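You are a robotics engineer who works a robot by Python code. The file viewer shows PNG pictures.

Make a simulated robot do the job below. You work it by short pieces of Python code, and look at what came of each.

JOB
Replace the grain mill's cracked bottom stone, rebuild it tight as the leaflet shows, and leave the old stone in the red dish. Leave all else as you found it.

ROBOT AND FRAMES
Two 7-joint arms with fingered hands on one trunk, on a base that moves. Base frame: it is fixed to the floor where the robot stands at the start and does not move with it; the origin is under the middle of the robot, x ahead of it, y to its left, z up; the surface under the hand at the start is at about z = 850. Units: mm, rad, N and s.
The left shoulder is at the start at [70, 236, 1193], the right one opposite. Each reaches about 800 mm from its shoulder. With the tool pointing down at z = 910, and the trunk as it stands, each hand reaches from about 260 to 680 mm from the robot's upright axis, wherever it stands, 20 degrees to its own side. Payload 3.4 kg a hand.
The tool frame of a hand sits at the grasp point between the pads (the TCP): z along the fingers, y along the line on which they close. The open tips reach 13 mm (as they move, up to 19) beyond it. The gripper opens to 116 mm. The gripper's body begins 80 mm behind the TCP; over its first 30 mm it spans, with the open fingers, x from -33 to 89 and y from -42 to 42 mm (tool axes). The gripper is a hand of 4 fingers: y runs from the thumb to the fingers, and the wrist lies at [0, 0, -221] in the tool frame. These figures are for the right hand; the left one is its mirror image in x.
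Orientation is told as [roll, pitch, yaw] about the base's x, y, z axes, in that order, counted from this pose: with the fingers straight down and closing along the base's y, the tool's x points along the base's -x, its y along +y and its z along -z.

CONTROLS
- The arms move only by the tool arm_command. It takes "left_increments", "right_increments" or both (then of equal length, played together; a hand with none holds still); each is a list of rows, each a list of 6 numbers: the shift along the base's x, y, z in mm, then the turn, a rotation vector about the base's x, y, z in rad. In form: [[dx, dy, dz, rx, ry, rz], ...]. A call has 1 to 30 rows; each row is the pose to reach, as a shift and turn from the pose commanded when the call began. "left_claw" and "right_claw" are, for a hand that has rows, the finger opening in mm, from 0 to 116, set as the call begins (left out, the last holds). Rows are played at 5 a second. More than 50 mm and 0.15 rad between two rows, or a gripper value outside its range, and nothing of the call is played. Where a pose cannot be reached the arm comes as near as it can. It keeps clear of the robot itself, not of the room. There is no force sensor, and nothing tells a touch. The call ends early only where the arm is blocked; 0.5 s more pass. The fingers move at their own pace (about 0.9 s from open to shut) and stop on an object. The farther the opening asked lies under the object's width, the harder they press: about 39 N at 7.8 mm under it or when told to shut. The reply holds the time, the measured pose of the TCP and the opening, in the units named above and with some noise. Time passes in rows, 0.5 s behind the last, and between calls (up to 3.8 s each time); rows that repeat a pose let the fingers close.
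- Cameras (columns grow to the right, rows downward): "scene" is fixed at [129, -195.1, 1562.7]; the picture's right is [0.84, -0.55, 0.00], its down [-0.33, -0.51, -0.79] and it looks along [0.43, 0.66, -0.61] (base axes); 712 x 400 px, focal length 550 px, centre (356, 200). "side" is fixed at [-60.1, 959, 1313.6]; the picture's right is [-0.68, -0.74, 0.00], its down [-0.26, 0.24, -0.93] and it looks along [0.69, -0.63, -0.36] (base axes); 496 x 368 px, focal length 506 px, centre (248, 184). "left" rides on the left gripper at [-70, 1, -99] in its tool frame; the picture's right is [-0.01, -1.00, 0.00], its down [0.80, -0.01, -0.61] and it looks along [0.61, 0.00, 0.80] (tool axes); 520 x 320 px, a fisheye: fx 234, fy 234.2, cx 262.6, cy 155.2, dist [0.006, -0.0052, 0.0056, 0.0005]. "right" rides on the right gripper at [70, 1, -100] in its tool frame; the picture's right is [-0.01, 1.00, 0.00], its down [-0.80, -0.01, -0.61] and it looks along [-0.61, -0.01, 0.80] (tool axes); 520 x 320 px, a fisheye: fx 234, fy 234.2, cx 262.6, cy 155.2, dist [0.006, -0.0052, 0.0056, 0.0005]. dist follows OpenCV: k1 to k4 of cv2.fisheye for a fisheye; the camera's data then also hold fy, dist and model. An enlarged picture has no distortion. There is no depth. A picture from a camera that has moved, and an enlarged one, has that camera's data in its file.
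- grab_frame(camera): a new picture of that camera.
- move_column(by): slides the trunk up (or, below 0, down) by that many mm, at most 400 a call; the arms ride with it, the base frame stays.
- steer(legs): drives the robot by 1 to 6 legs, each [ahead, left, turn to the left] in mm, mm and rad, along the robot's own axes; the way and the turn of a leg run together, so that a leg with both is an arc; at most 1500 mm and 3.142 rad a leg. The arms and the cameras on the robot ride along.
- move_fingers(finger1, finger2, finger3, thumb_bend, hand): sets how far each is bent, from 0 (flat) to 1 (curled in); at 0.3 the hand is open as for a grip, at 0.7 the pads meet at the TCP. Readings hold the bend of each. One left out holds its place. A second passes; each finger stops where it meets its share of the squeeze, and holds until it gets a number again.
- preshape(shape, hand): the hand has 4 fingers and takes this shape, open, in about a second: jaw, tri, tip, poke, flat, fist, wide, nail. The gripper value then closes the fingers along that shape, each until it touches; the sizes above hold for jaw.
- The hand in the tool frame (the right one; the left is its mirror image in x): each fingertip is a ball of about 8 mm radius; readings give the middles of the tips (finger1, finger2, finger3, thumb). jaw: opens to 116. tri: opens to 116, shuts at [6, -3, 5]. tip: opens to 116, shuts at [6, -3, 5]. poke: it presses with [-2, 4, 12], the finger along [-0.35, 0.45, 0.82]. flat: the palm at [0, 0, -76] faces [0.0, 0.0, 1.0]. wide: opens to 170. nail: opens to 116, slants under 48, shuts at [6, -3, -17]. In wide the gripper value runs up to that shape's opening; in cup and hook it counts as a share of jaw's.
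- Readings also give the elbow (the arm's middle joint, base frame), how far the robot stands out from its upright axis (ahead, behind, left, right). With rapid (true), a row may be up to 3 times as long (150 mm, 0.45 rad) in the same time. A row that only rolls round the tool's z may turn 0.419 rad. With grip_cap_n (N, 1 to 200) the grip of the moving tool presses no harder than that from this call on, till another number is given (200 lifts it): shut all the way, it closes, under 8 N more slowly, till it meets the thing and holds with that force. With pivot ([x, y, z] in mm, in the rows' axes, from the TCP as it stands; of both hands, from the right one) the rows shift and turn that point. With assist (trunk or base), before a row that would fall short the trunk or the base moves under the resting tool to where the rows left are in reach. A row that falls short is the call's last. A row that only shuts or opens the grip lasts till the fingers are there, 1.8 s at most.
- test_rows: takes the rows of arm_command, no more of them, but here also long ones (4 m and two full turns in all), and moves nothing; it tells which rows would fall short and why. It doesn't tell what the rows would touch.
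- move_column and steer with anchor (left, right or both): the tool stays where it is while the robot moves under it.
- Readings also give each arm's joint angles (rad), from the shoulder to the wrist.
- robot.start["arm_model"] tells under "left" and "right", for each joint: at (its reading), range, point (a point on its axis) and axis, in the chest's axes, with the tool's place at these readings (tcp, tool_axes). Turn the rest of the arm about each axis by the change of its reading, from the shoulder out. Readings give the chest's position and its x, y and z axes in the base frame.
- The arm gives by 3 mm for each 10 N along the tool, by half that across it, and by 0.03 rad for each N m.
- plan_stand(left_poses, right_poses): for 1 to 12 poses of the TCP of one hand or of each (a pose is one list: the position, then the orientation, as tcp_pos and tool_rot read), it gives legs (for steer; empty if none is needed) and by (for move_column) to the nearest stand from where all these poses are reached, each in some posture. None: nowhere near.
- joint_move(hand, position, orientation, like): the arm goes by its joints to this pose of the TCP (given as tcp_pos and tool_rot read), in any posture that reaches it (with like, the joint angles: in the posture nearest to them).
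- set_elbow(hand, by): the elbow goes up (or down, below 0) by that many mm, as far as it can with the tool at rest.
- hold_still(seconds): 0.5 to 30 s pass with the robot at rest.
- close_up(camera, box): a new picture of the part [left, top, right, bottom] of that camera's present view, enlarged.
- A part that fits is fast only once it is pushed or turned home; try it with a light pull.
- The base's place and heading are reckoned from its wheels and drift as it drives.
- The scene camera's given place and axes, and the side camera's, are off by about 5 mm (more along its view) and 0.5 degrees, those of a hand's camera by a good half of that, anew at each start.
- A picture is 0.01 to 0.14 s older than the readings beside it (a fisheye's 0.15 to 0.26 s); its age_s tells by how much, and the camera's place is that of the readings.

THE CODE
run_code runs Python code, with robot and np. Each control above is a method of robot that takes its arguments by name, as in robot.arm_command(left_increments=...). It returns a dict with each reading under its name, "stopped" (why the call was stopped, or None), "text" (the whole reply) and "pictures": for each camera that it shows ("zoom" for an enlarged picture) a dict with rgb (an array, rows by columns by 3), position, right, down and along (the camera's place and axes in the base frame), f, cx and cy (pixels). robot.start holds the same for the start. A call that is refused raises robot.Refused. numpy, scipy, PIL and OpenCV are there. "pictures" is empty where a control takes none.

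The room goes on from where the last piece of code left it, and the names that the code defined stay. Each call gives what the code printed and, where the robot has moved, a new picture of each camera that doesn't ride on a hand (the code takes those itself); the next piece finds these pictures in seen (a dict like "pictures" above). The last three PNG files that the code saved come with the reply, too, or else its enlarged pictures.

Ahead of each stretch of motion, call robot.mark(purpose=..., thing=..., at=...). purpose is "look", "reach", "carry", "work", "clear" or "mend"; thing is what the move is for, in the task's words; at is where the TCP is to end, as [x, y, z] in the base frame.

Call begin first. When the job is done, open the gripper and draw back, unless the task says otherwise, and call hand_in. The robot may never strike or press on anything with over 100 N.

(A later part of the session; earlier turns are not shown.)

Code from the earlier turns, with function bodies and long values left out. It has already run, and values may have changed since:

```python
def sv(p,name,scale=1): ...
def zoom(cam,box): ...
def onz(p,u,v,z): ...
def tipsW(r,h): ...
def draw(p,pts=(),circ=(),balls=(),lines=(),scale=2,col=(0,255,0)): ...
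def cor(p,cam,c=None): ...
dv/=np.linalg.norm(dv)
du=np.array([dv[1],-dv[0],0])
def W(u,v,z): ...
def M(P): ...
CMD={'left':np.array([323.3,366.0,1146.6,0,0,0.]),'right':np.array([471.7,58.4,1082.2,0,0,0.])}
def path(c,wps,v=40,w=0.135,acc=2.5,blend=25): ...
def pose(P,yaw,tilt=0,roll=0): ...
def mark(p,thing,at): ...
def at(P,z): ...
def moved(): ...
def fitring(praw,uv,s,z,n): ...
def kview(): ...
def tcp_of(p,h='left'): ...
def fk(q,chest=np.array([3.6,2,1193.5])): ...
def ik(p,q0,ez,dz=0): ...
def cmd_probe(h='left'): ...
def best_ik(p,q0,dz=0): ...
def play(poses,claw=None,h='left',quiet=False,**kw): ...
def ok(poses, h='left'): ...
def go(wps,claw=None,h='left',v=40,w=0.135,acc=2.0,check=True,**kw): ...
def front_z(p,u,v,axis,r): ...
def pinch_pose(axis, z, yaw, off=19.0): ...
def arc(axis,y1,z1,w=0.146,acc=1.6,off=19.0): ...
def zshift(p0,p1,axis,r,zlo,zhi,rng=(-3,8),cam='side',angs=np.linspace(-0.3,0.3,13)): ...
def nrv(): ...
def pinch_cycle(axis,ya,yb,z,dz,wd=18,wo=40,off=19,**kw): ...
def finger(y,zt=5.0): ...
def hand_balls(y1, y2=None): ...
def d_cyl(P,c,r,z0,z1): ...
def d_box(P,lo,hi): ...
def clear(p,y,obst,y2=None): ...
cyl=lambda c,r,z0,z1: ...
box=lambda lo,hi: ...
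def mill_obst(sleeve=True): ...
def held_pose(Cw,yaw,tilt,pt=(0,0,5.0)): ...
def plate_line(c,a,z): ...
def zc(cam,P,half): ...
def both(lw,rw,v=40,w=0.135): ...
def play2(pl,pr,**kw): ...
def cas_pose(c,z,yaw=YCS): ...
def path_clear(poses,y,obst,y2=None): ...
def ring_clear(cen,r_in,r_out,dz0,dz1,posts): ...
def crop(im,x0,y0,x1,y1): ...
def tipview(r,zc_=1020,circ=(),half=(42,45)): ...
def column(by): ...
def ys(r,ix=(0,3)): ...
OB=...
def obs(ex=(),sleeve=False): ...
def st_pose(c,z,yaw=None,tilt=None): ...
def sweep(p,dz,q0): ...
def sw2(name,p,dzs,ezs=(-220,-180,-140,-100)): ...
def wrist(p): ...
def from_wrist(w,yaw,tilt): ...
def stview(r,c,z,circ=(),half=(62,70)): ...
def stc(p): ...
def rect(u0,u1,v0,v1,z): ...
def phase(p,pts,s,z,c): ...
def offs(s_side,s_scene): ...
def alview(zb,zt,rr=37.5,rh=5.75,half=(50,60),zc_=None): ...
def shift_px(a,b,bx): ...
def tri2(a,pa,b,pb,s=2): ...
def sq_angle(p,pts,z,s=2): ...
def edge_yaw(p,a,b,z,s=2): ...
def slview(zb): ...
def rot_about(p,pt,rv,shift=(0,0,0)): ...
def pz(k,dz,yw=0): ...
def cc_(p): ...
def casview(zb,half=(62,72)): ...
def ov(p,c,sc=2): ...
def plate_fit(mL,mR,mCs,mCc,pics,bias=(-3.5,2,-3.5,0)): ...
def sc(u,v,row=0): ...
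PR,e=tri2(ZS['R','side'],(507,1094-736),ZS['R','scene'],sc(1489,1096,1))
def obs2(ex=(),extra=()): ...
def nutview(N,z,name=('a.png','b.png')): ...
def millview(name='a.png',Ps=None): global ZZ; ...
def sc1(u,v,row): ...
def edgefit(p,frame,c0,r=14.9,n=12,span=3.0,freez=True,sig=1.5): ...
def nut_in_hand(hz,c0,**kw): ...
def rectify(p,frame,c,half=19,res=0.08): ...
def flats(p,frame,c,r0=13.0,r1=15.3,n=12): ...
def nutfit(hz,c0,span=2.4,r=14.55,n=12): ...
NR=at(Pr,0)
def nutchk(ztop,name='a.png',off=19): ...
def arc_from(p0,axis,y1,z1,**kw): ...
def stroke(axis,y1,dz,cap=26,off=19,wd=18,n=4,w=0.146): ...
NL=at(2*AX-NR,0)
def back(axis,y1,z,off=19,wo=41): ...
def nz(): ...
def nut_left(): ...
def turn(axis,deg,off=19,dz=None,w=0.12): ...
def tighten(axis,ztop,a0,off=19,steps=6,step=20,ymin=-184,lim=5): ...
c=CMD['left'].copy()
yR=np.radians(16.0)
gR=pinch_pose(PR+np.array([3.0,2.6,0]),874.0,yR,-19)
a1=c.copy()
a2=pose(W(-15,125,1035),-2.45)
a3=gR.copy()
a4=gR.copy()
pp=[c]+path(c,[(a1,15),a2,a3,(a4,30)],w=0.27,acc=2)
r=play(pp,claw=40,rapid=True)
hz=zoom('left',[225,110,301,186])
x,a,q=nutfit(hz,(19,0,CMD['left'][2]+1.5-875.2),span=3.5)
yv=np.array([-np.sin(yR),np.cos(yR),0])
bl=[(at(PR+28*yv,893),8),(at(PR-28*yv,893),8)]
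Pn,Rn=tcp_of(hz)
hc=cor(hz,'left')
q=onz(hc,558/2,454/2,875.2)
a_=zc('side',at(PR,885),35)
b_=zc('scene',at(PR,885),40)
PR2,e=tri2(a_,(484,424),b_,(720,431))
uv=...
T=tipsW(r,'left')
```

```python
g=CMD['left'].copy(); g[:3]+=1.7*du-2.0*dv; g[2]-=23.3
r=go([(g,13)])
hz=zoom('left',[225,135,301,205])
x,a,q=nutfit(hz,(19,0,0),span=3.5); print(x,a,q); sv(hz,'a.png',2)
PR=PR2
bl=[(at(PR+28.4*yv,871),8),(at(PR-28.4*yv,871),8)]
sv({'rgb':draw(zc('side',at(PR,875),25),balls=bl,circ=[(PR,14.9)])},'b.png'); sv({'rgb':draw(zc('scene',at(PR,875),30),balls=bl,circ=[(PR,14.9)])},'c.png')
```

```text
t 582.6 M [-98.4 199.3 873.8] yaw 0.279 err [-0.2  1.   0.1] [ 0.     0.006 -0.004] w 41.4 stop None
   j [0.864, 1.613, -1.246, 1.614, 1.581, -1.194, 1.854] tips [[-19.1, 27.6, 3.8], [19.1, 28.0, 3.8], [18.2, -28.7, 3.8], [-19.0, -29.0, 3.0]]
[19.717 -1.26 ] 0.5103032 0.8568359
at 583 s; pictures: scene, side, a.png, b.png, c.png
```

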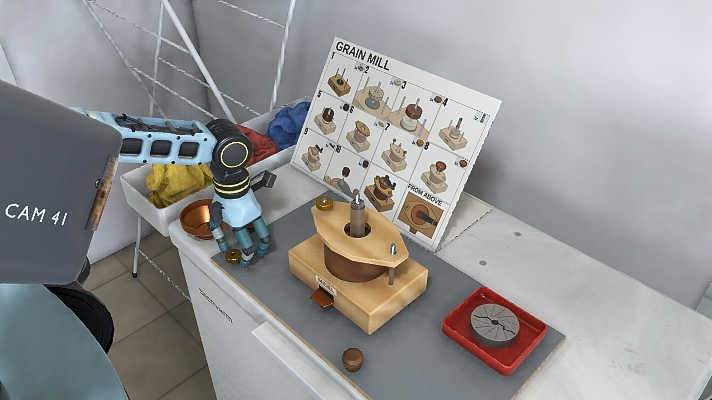

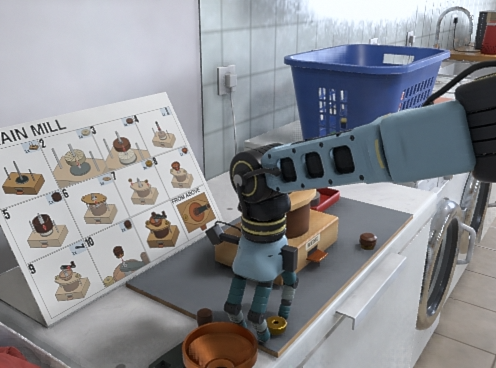

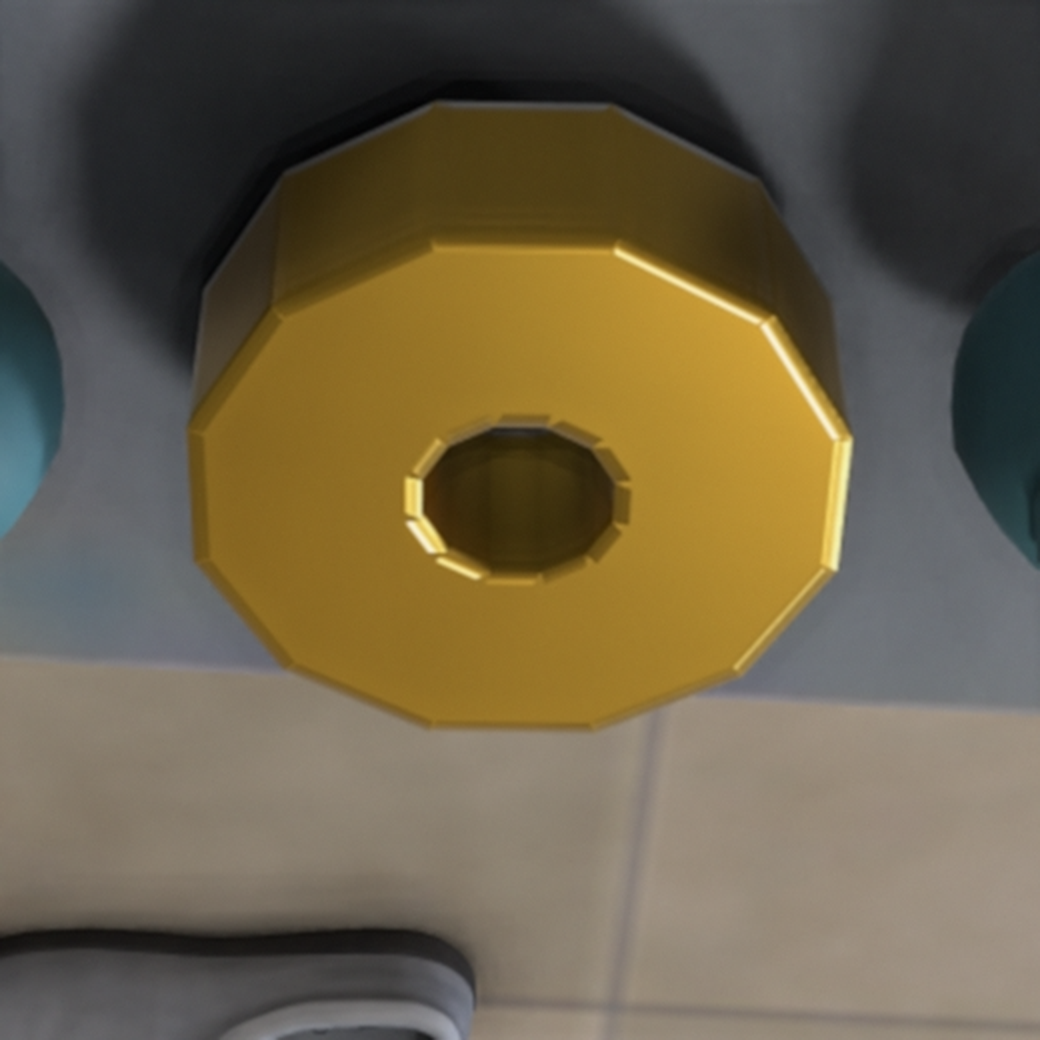

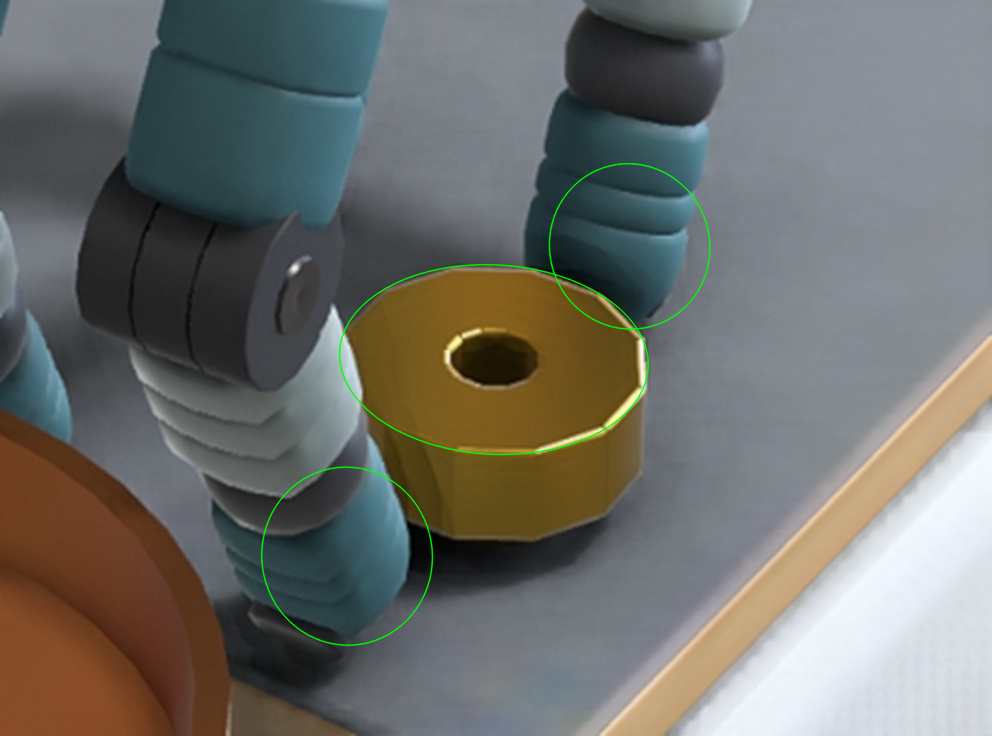

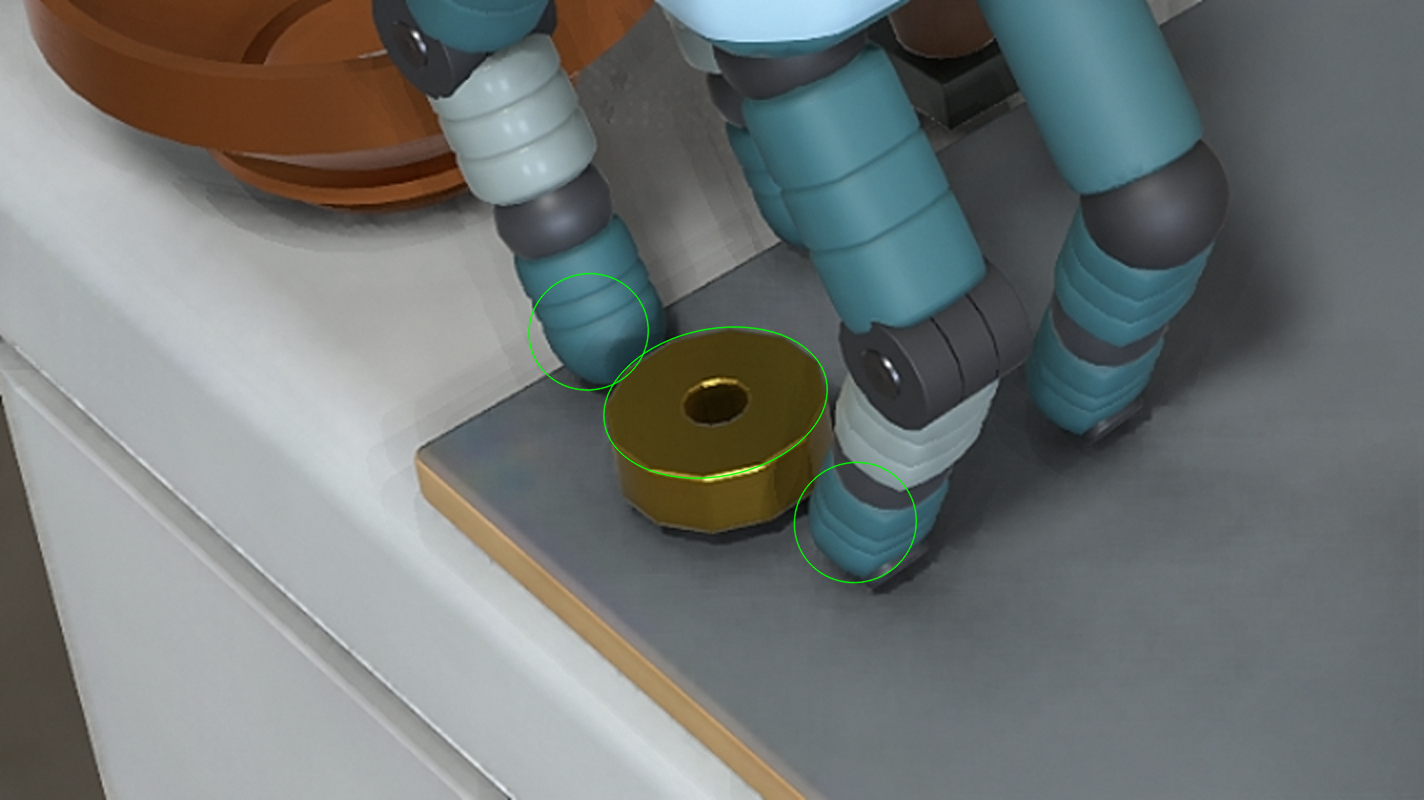

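```python
print(offs(-2.3,2.2))
g=CMD['left'].copy(); g[:3]+=-2.9*du-0.4*dv
r=play([g],quiet=True)
r=play([g]*5,claw=18,grip_cap_n=30)
print(ys(r,(0,3)),ys(r,(1,2)))
HR0=zoom('left',[225,135,301,205])
x,a,q=nutfit(HR0,(17,0,0),span=3.5); print(x,a,q); sv(HR0,'a.png',2)
bl=[(at(PR+19.5*yv,871),8),(at(PR-19.5*yv,871),8)]
sv({'rgb':draw(zc('side',at(PR,875),25),balls=bl,circ=[(PR,14.9)])},'b.png'); sv({'rgb':draw(zc('scene',at(PR,875),30),balls=bl,circ=[(PR,14.9)])},'c.png')
```

```text
[ 2.942 -0.191]
t 585.7 M [-103.6  196.9  874.5] yaw 0.279 err [-2.  -1.4  0.8] [ 0.002  0.006 -0.004] w 21.4 stop None
   j [0.86, 1.625, -1.25, 1.632, 1.581, -1.185, 1.859] tips [[-18.9, 2.8, -1.3], [19.4, 18.3, 3.8], [19.0, -18.7, 4.0], [-20.1, -9.9, 1.0]]
6.35 18.5
[18.125 -0.185] 3.399573 0.80742294
at 586 s; pictures: scene, side, a.png, b.png, c.png
```

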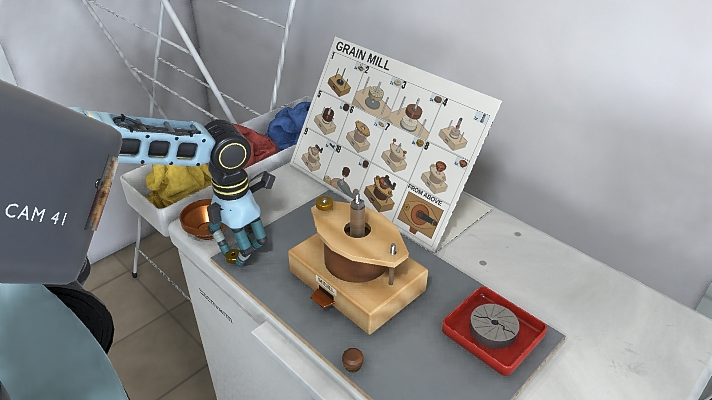

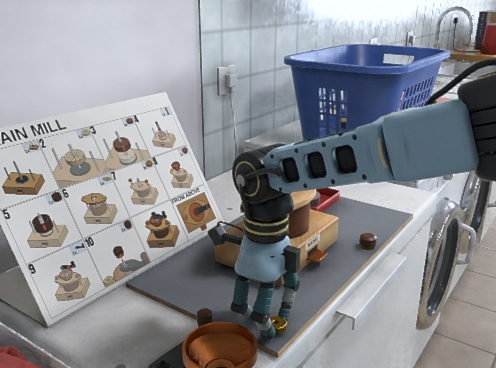

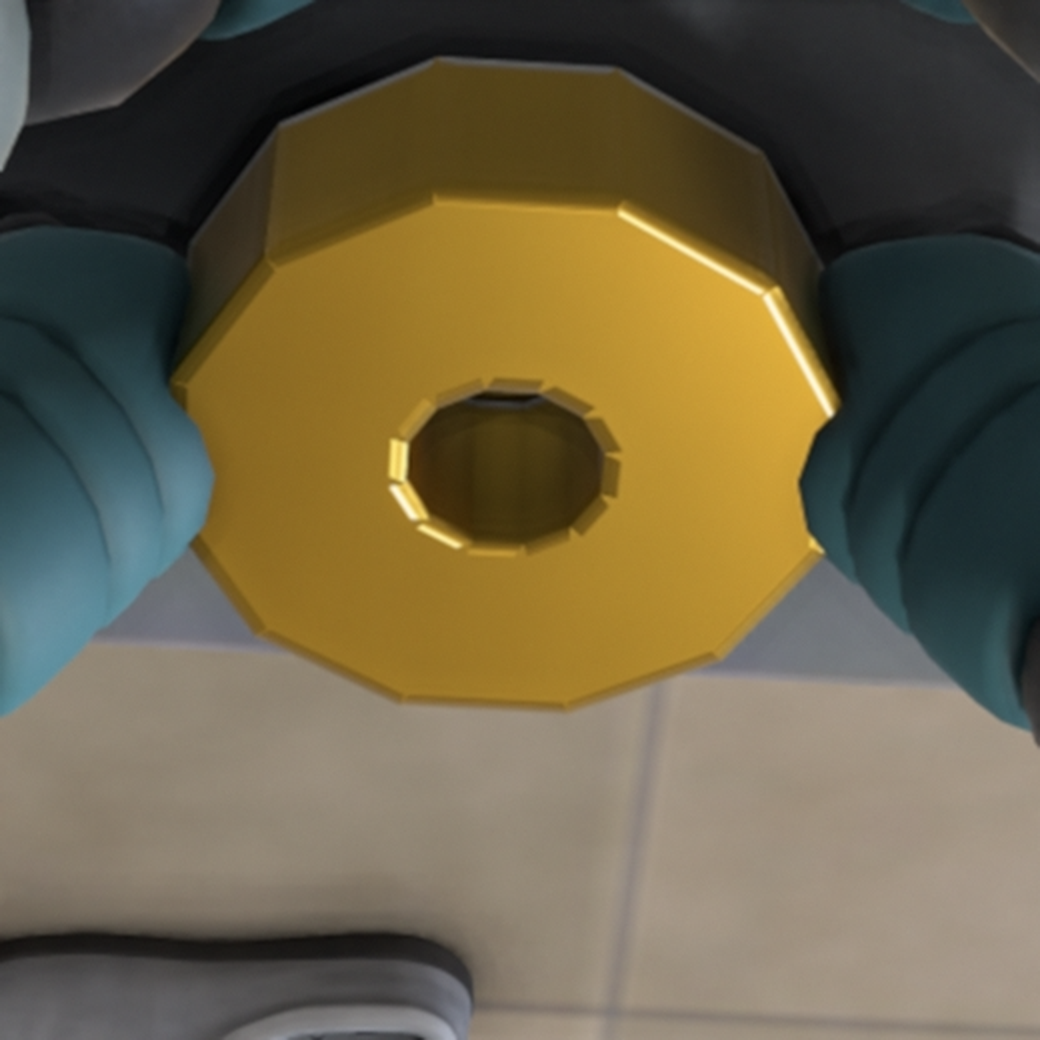

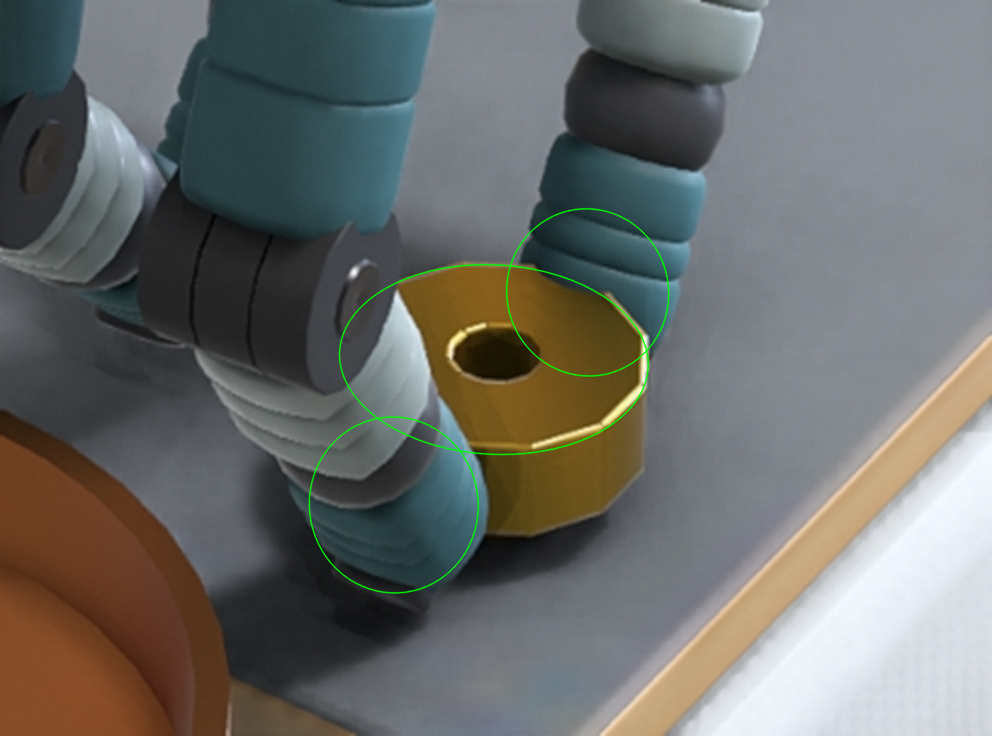

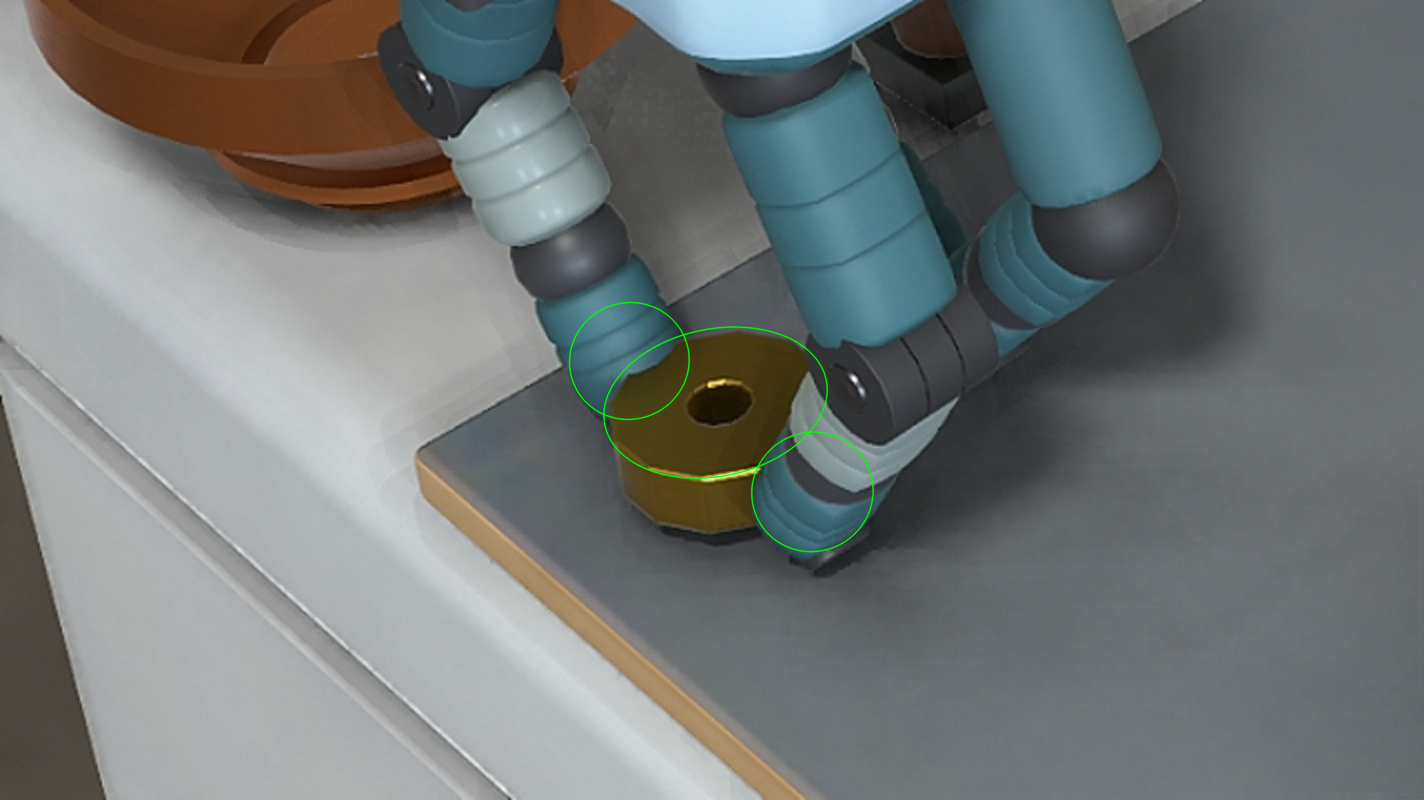

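```python
c=CMD['left'].copy()
t=pinch_pose(NR+np.array([1.8,1.2,0]),1020.5,yR,-19)
u1=c.copy(); u1[2]=945
u2=pose(W(-105,40,1025),yR)
u2b=pose(W(-65,-70,1045),yR)
u3=t.copy(); u3[2]=1045
pp=path(c,[(u1,35),u2,u2b,(u3,30),(t,14)])
print(len(pp),ok(pp),path_clear(pp,6,obs2(('nutR',)),19)[:5])
for p in pp: print(M(p[:3]).round(0),end=' ')
```

```text
17 True [(8.1, 'mat', 'tip'), (13.1, 'studR', 'tip'), (15.8, 'hopper', 'prox'), (17.1, 'sleeve', 'prox'), (17.1, 'spindle', 'prox')]
[-101.  198.  880.] [-101.  198.  900.] [-101.  193.  929.] [-102.  174.  954.] [-103.  143.  973.] [-103.  109.  990.] [-104.   74. 1008.] [-100.   39. 1022.] [ -92.    4. 1031.] [ -79.  -32. 1038.] [ -61.  -58. 1043.] [ -37.  -71. 1045.] [ -10.  -74. 1045.] [   9.  -75. 1040.] [  17.  -76. 1031.] [  17.  -76. 1023.] [  17.  -76. 1020.]
at 586 s; pictures: scene, side
```

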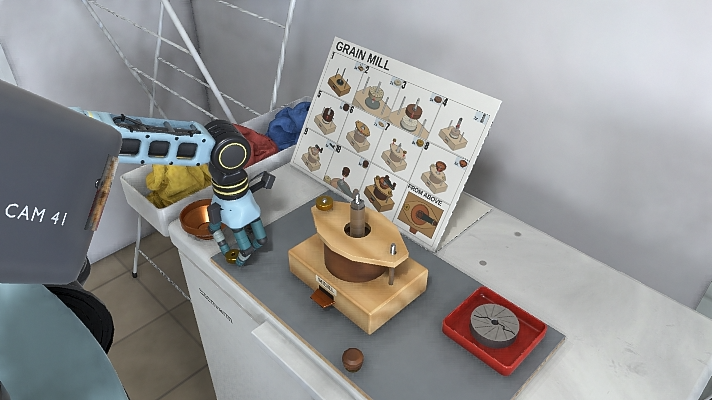

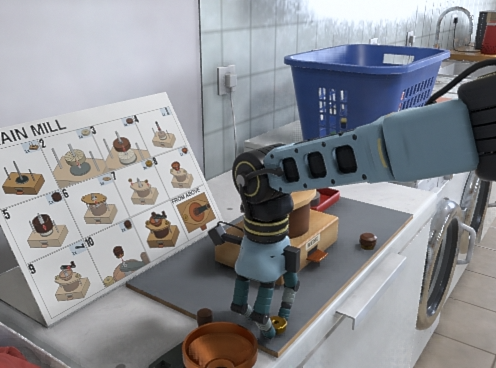

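```python
mark('carry','second brass nut',at(t,1000))
r=play(pp)
print(ys(r,(1,2)))
HR1=zoom('left',[225,135,301,205]); sv(HR1,'c.png',2)
print(nutfit(HR1,(18,0,-1),span=2.4))
a_,b_=nutview(NR,1022)
```

```text
t 589.8 M [  17.   -76.2 1019.4] yaw 0.279 err [ 0.3 -0.5 -1.1] [ 0.003  0.005 -0.002] w 21.0 stop None
   j [1.325, 0.833, -1.126, 1.428, 1.363, -1.805, 2.382] tips [[-19.2, 2.6, -2.2], [19.4, 18.3, 3.8], [19.0, -18.7, 4.0], [-18.2, -9.9, 0.7]]
18.5
(array([16.8, -0. ]), np.float32(4.4456286), np.float32(0.8060563))
at 590 s; pictures: scene, side, c.png, a.png, b.png
```

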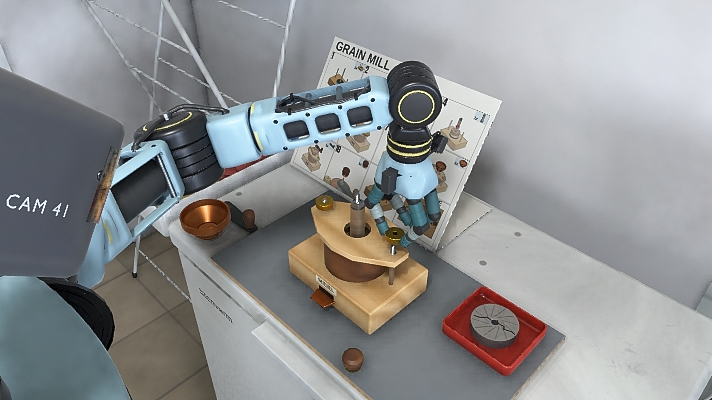

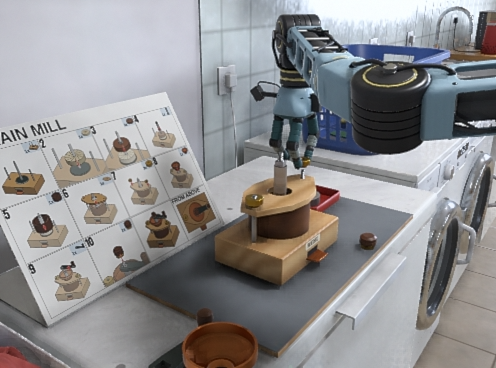

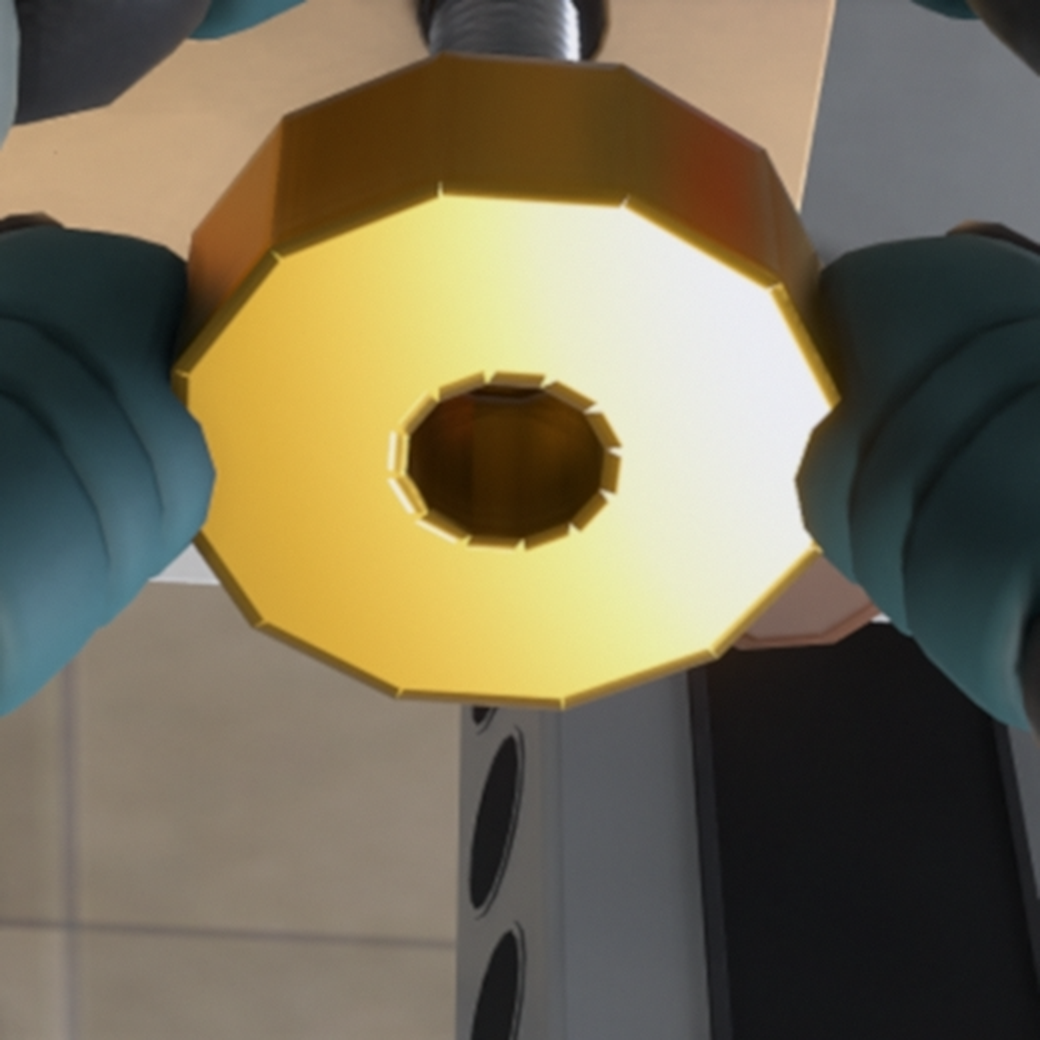

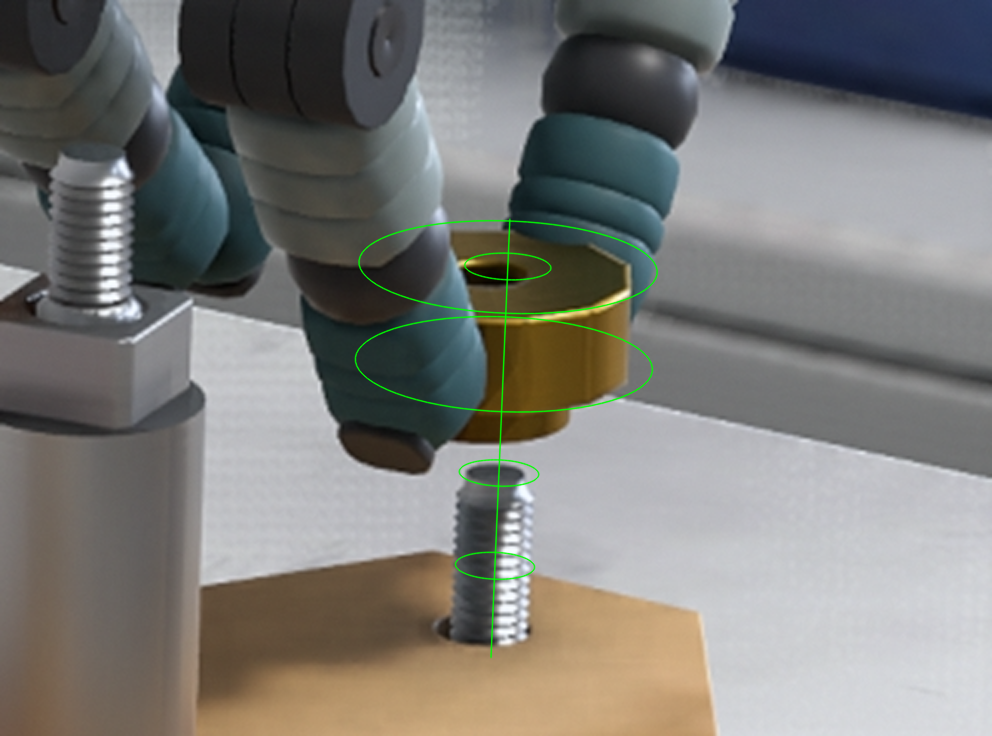

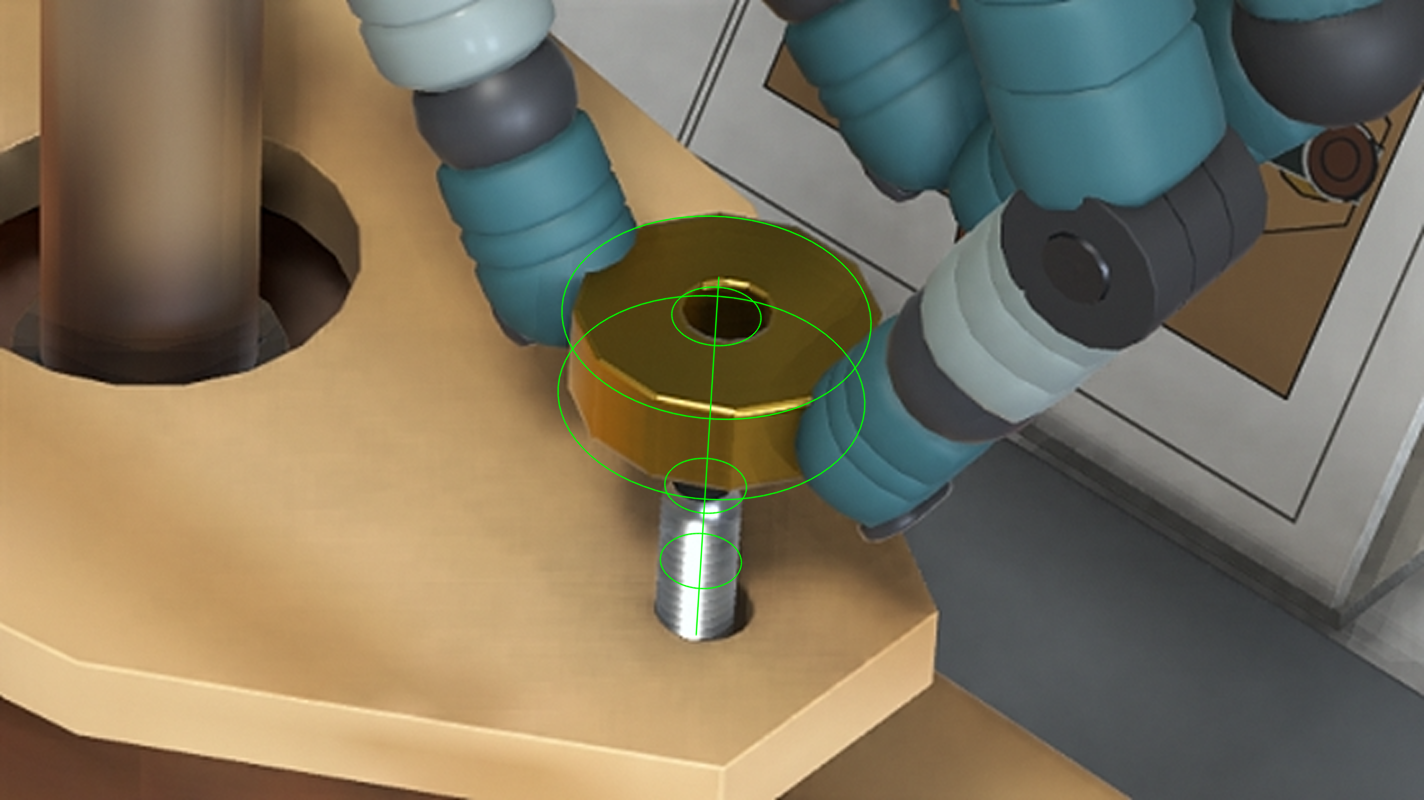

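```python
e=offs(-2.0,1.2); print(e)
c=CMD['left'].copy(); c[:3]-=e[0]*du+e[1]*dv; c[2]-=3
r=go([(c,3)])
a_,b_=nutview(NR,1018.3)
```

```text
[2.143 0.426]
t 591.0 M [  13.2  -76.7 1018.9] yaw 0.279 err [-1.4 -1.   1.4] [ 0.003  0.005 -0.001] w 20.8 stop None
   j [1.316, 0.841, -1.124, 1.447, 1.365, -1.801, 2.393] tips [[-18.5, 3.1, -1.6], [19.4, 18.3, 3.8], [19.0, -18.7, 4.0], [-18.2, -9.9, 0.7]]
at 591 s; pictures: scene, side, a.png, b.png
```

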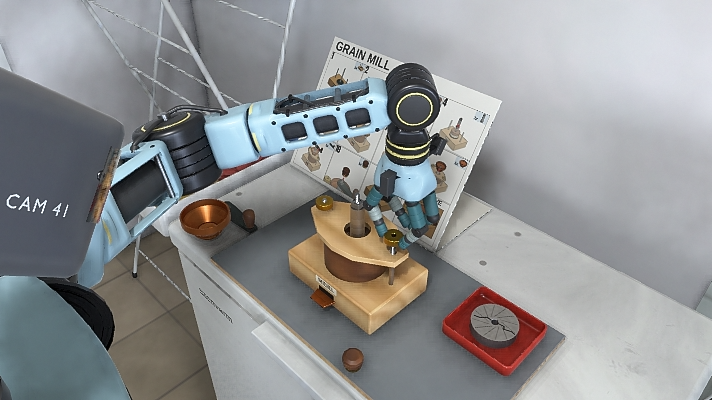

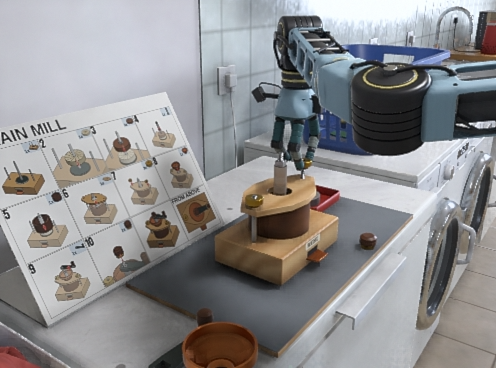

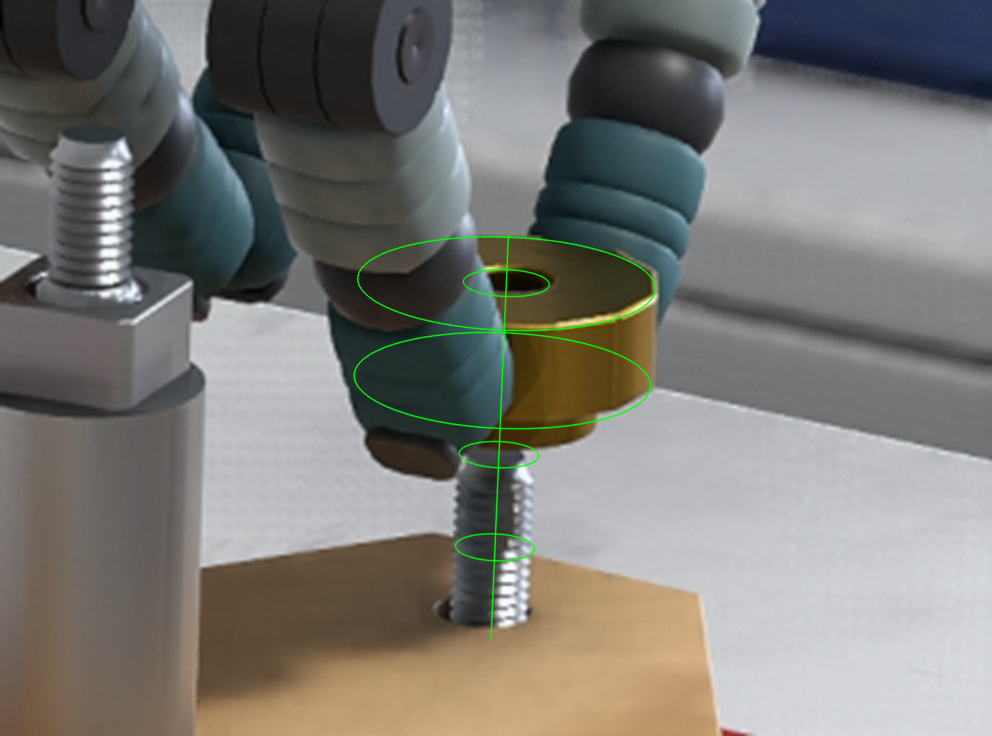

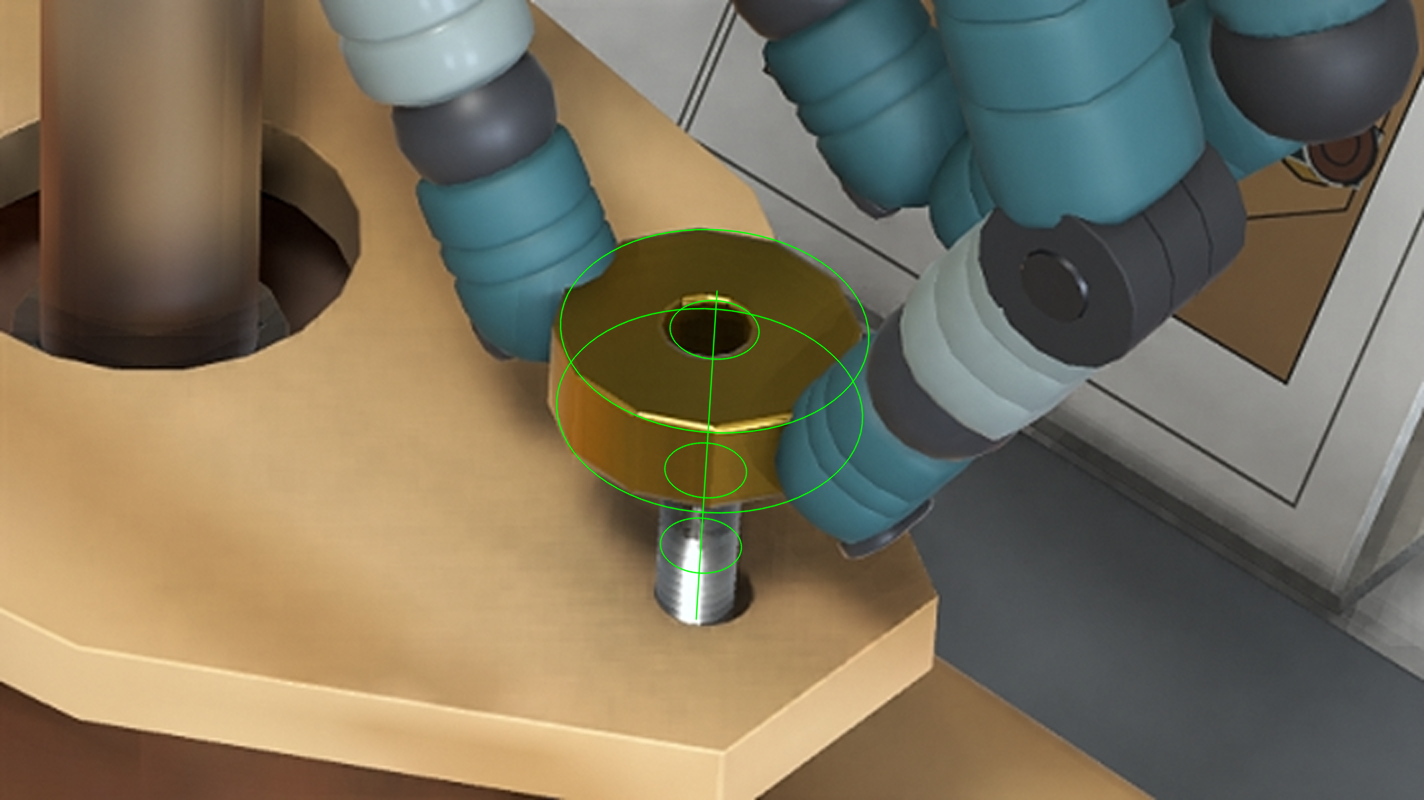

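```python
r=column(-18)
a_,b_=nutview(NR,1000.7)
HR2=zoom('left',[225,135,301,205]); sv(HR2,'c.png',2)
print(nutfit(HR2,(18,0,-1),span=2.4)); moved()
c=CMD['left']; print(M(c[:3]-19*np.array([np.cos(c[5]),np.sin(c[5]),0])),M(NR))
```

```text
t 591.9 M [ 13.4 -77.5 999.6] yaw 0.279 err [-1.  -1.8  0.1] [ 0.003  0.005 -0.002] w 20.8 stop None
   j [1.339, 0.846, -1.152, 1.447, 1.382, -1.794, 2.396] tips [[-18.5, 3.1, -1.6], [19.4, 18.3, 3.8], [19.0, -18.7, 4.0], [-18.2, -9.9, 0.7]]
   chest [3.6, 1.3, 1196.9] travel [-703.0, 237.0]
(array([16.706, -0.063]), np.float32(4.299886), np.float32(0.76586866))
base shift px (0.5 mm each) [(0, 0, 0.97), (0, 0, 1.0), (0, 9, 0.98)]
[ -4.246 -77.225 999.5  ] [ -4.117 -77.586   0.   ]
at 592 s; pictures: scene, side, a.png, b.png, c.png
```

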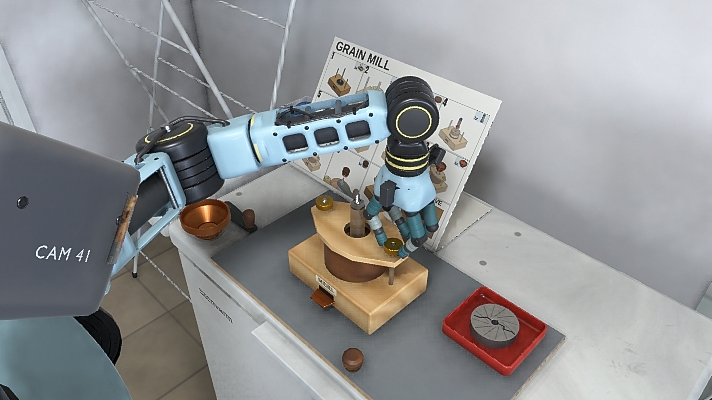

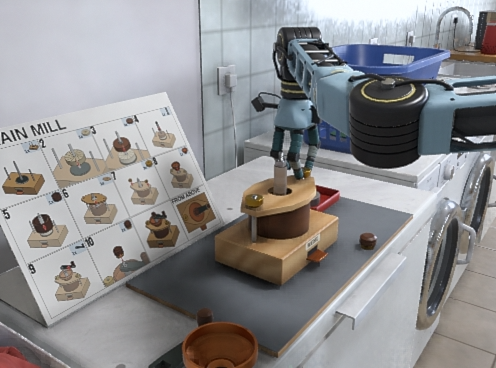

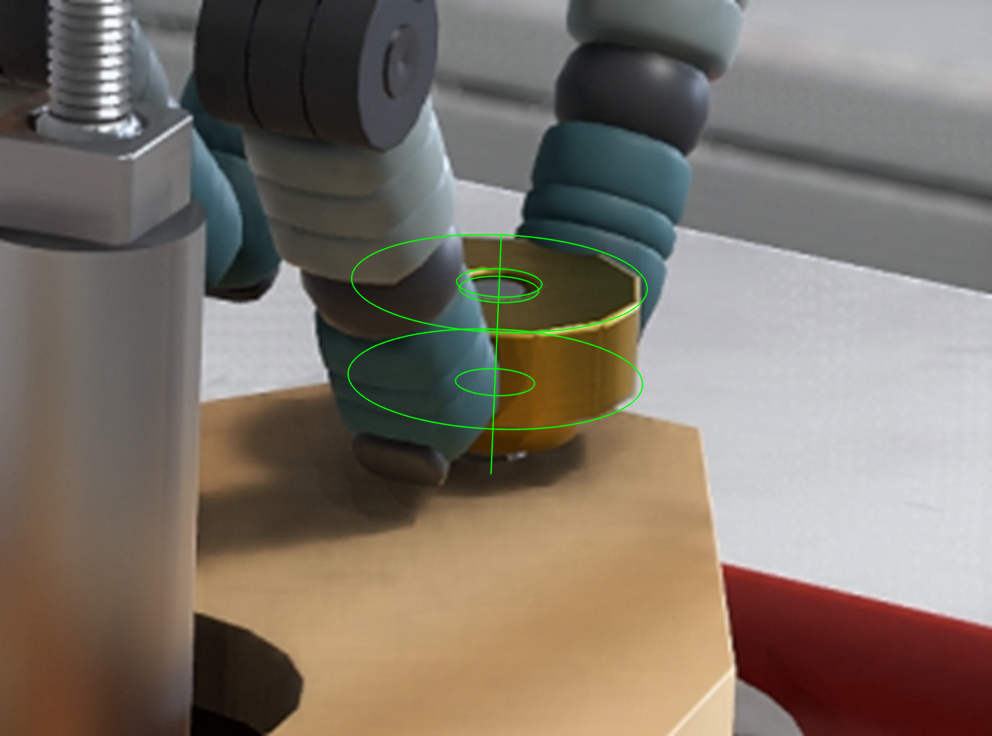

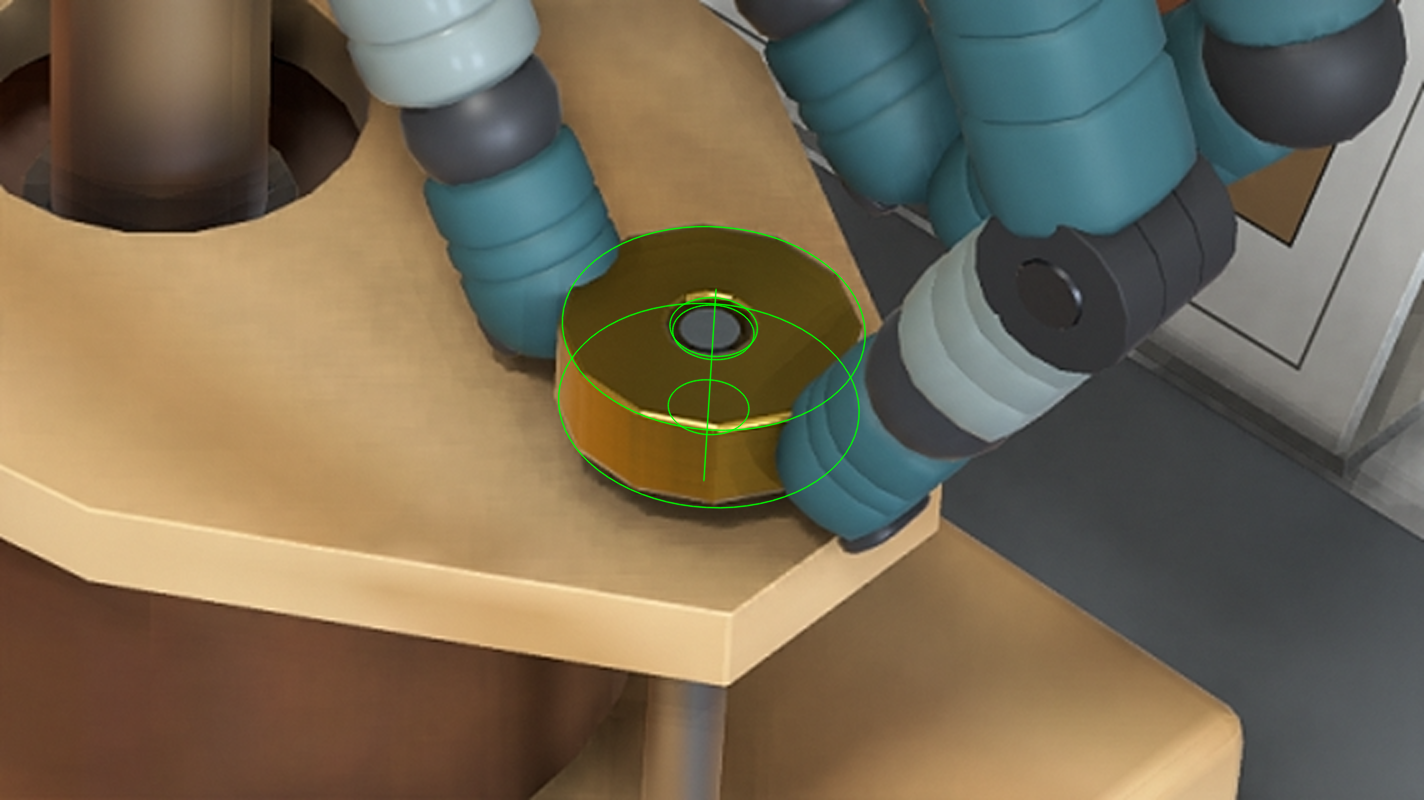

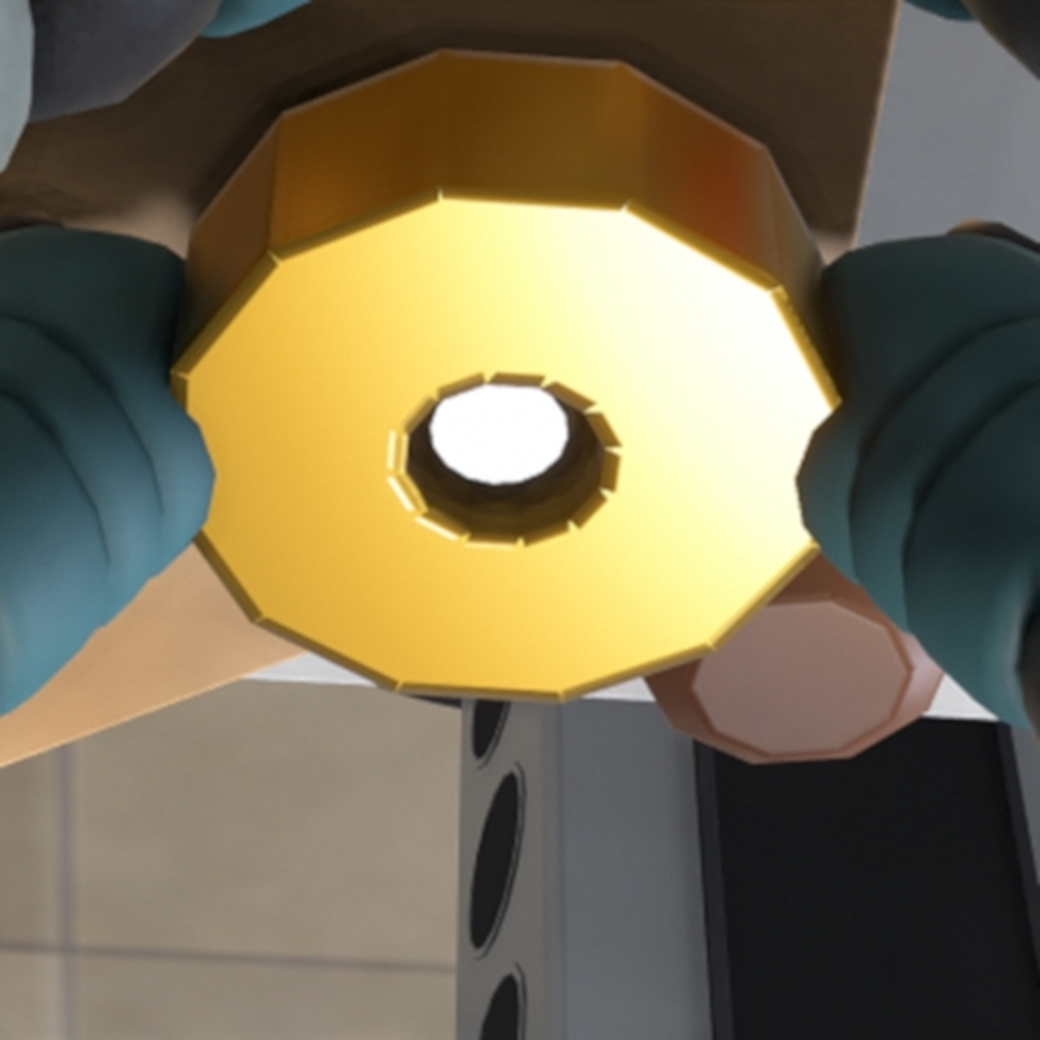

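```python
NRc=NR+np.array([1.0,0.7,0])
OB['nutR']=cyl(NR,15,982,997)
c=CMD['left'].copy()
pp=arc(NRc,np.radians(-184),c[2]-1.4,off=-18.5)
OBR=[o for o in obs2(('nutR',)) if o[0] not in ('studR','plate','cas','base')]
print(len(pp),ok(pp),path_clear(pp,6,OBR,19)[:3],path_clear(pp,28.5,OBR)[:3])
mark('work','second brass nut',pp[-1])
r=play(pp); moved()
def nutchk(ztop,name='a.png',off=19):
    hz=zoom('left',[223,70,303,140] if off>0 else [225,135,301,205])
    zt_=float(np.clip(CMD['left'][2]+0.8-ztop,-4,4))
    x,a,q=nutfit(hz,(-18.8 if off>0 else 17.9,0,zt_),span=3.2)
    print('nut in tool',x.round(2),'flats %.1f'%a,'q %.2f'%q,'-> base flats %.1f'%((np.degrees(CMD['left'][5])-a)%30))
    if name: sv(hz,name,2)
    return x,a,q
x,a,q=nutchk(999.9,off=-19)
a_,b_=nutview(NR,999.9,('b.png','c.png'))
```

```text
26 True [(10.3, 'sleeve', 'prox'), (17.0, 'spindle', 'prox'), (92.3, 'nutL', 'prox')] [(5.3, 'sleeve', 'prox'), (12.0, 'spindle', 'prox'), (83.2, 'nutL', 'prox')]
t 597.7 M [-20.  -74.2 998.2] yaw -3.211 err [ 1.2 -2.1  0.1] [-0.005 -0.008 -0.001] w 20.8 stop None
   j [1.389, 0.981, -1.253, 1.651, 1.48, -1.735, -0.997] tips [[-19.2, 3.0, -2.2], [19.2, 18.2, 3.9], [18.8, -19.1, 4.9], [-18.3, -9.4, 1.3]]
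base shift px (0.5 mm each) [(0, 0, 0.99), (0, 0, 1.0), (0, 9, 0.98)]
nut in tool [17.82 -0.87] flats 4.0 q 0.60 -> base flats 22.0
at 598 s; pictures: scene, side, a.png, b.png, c.png
```

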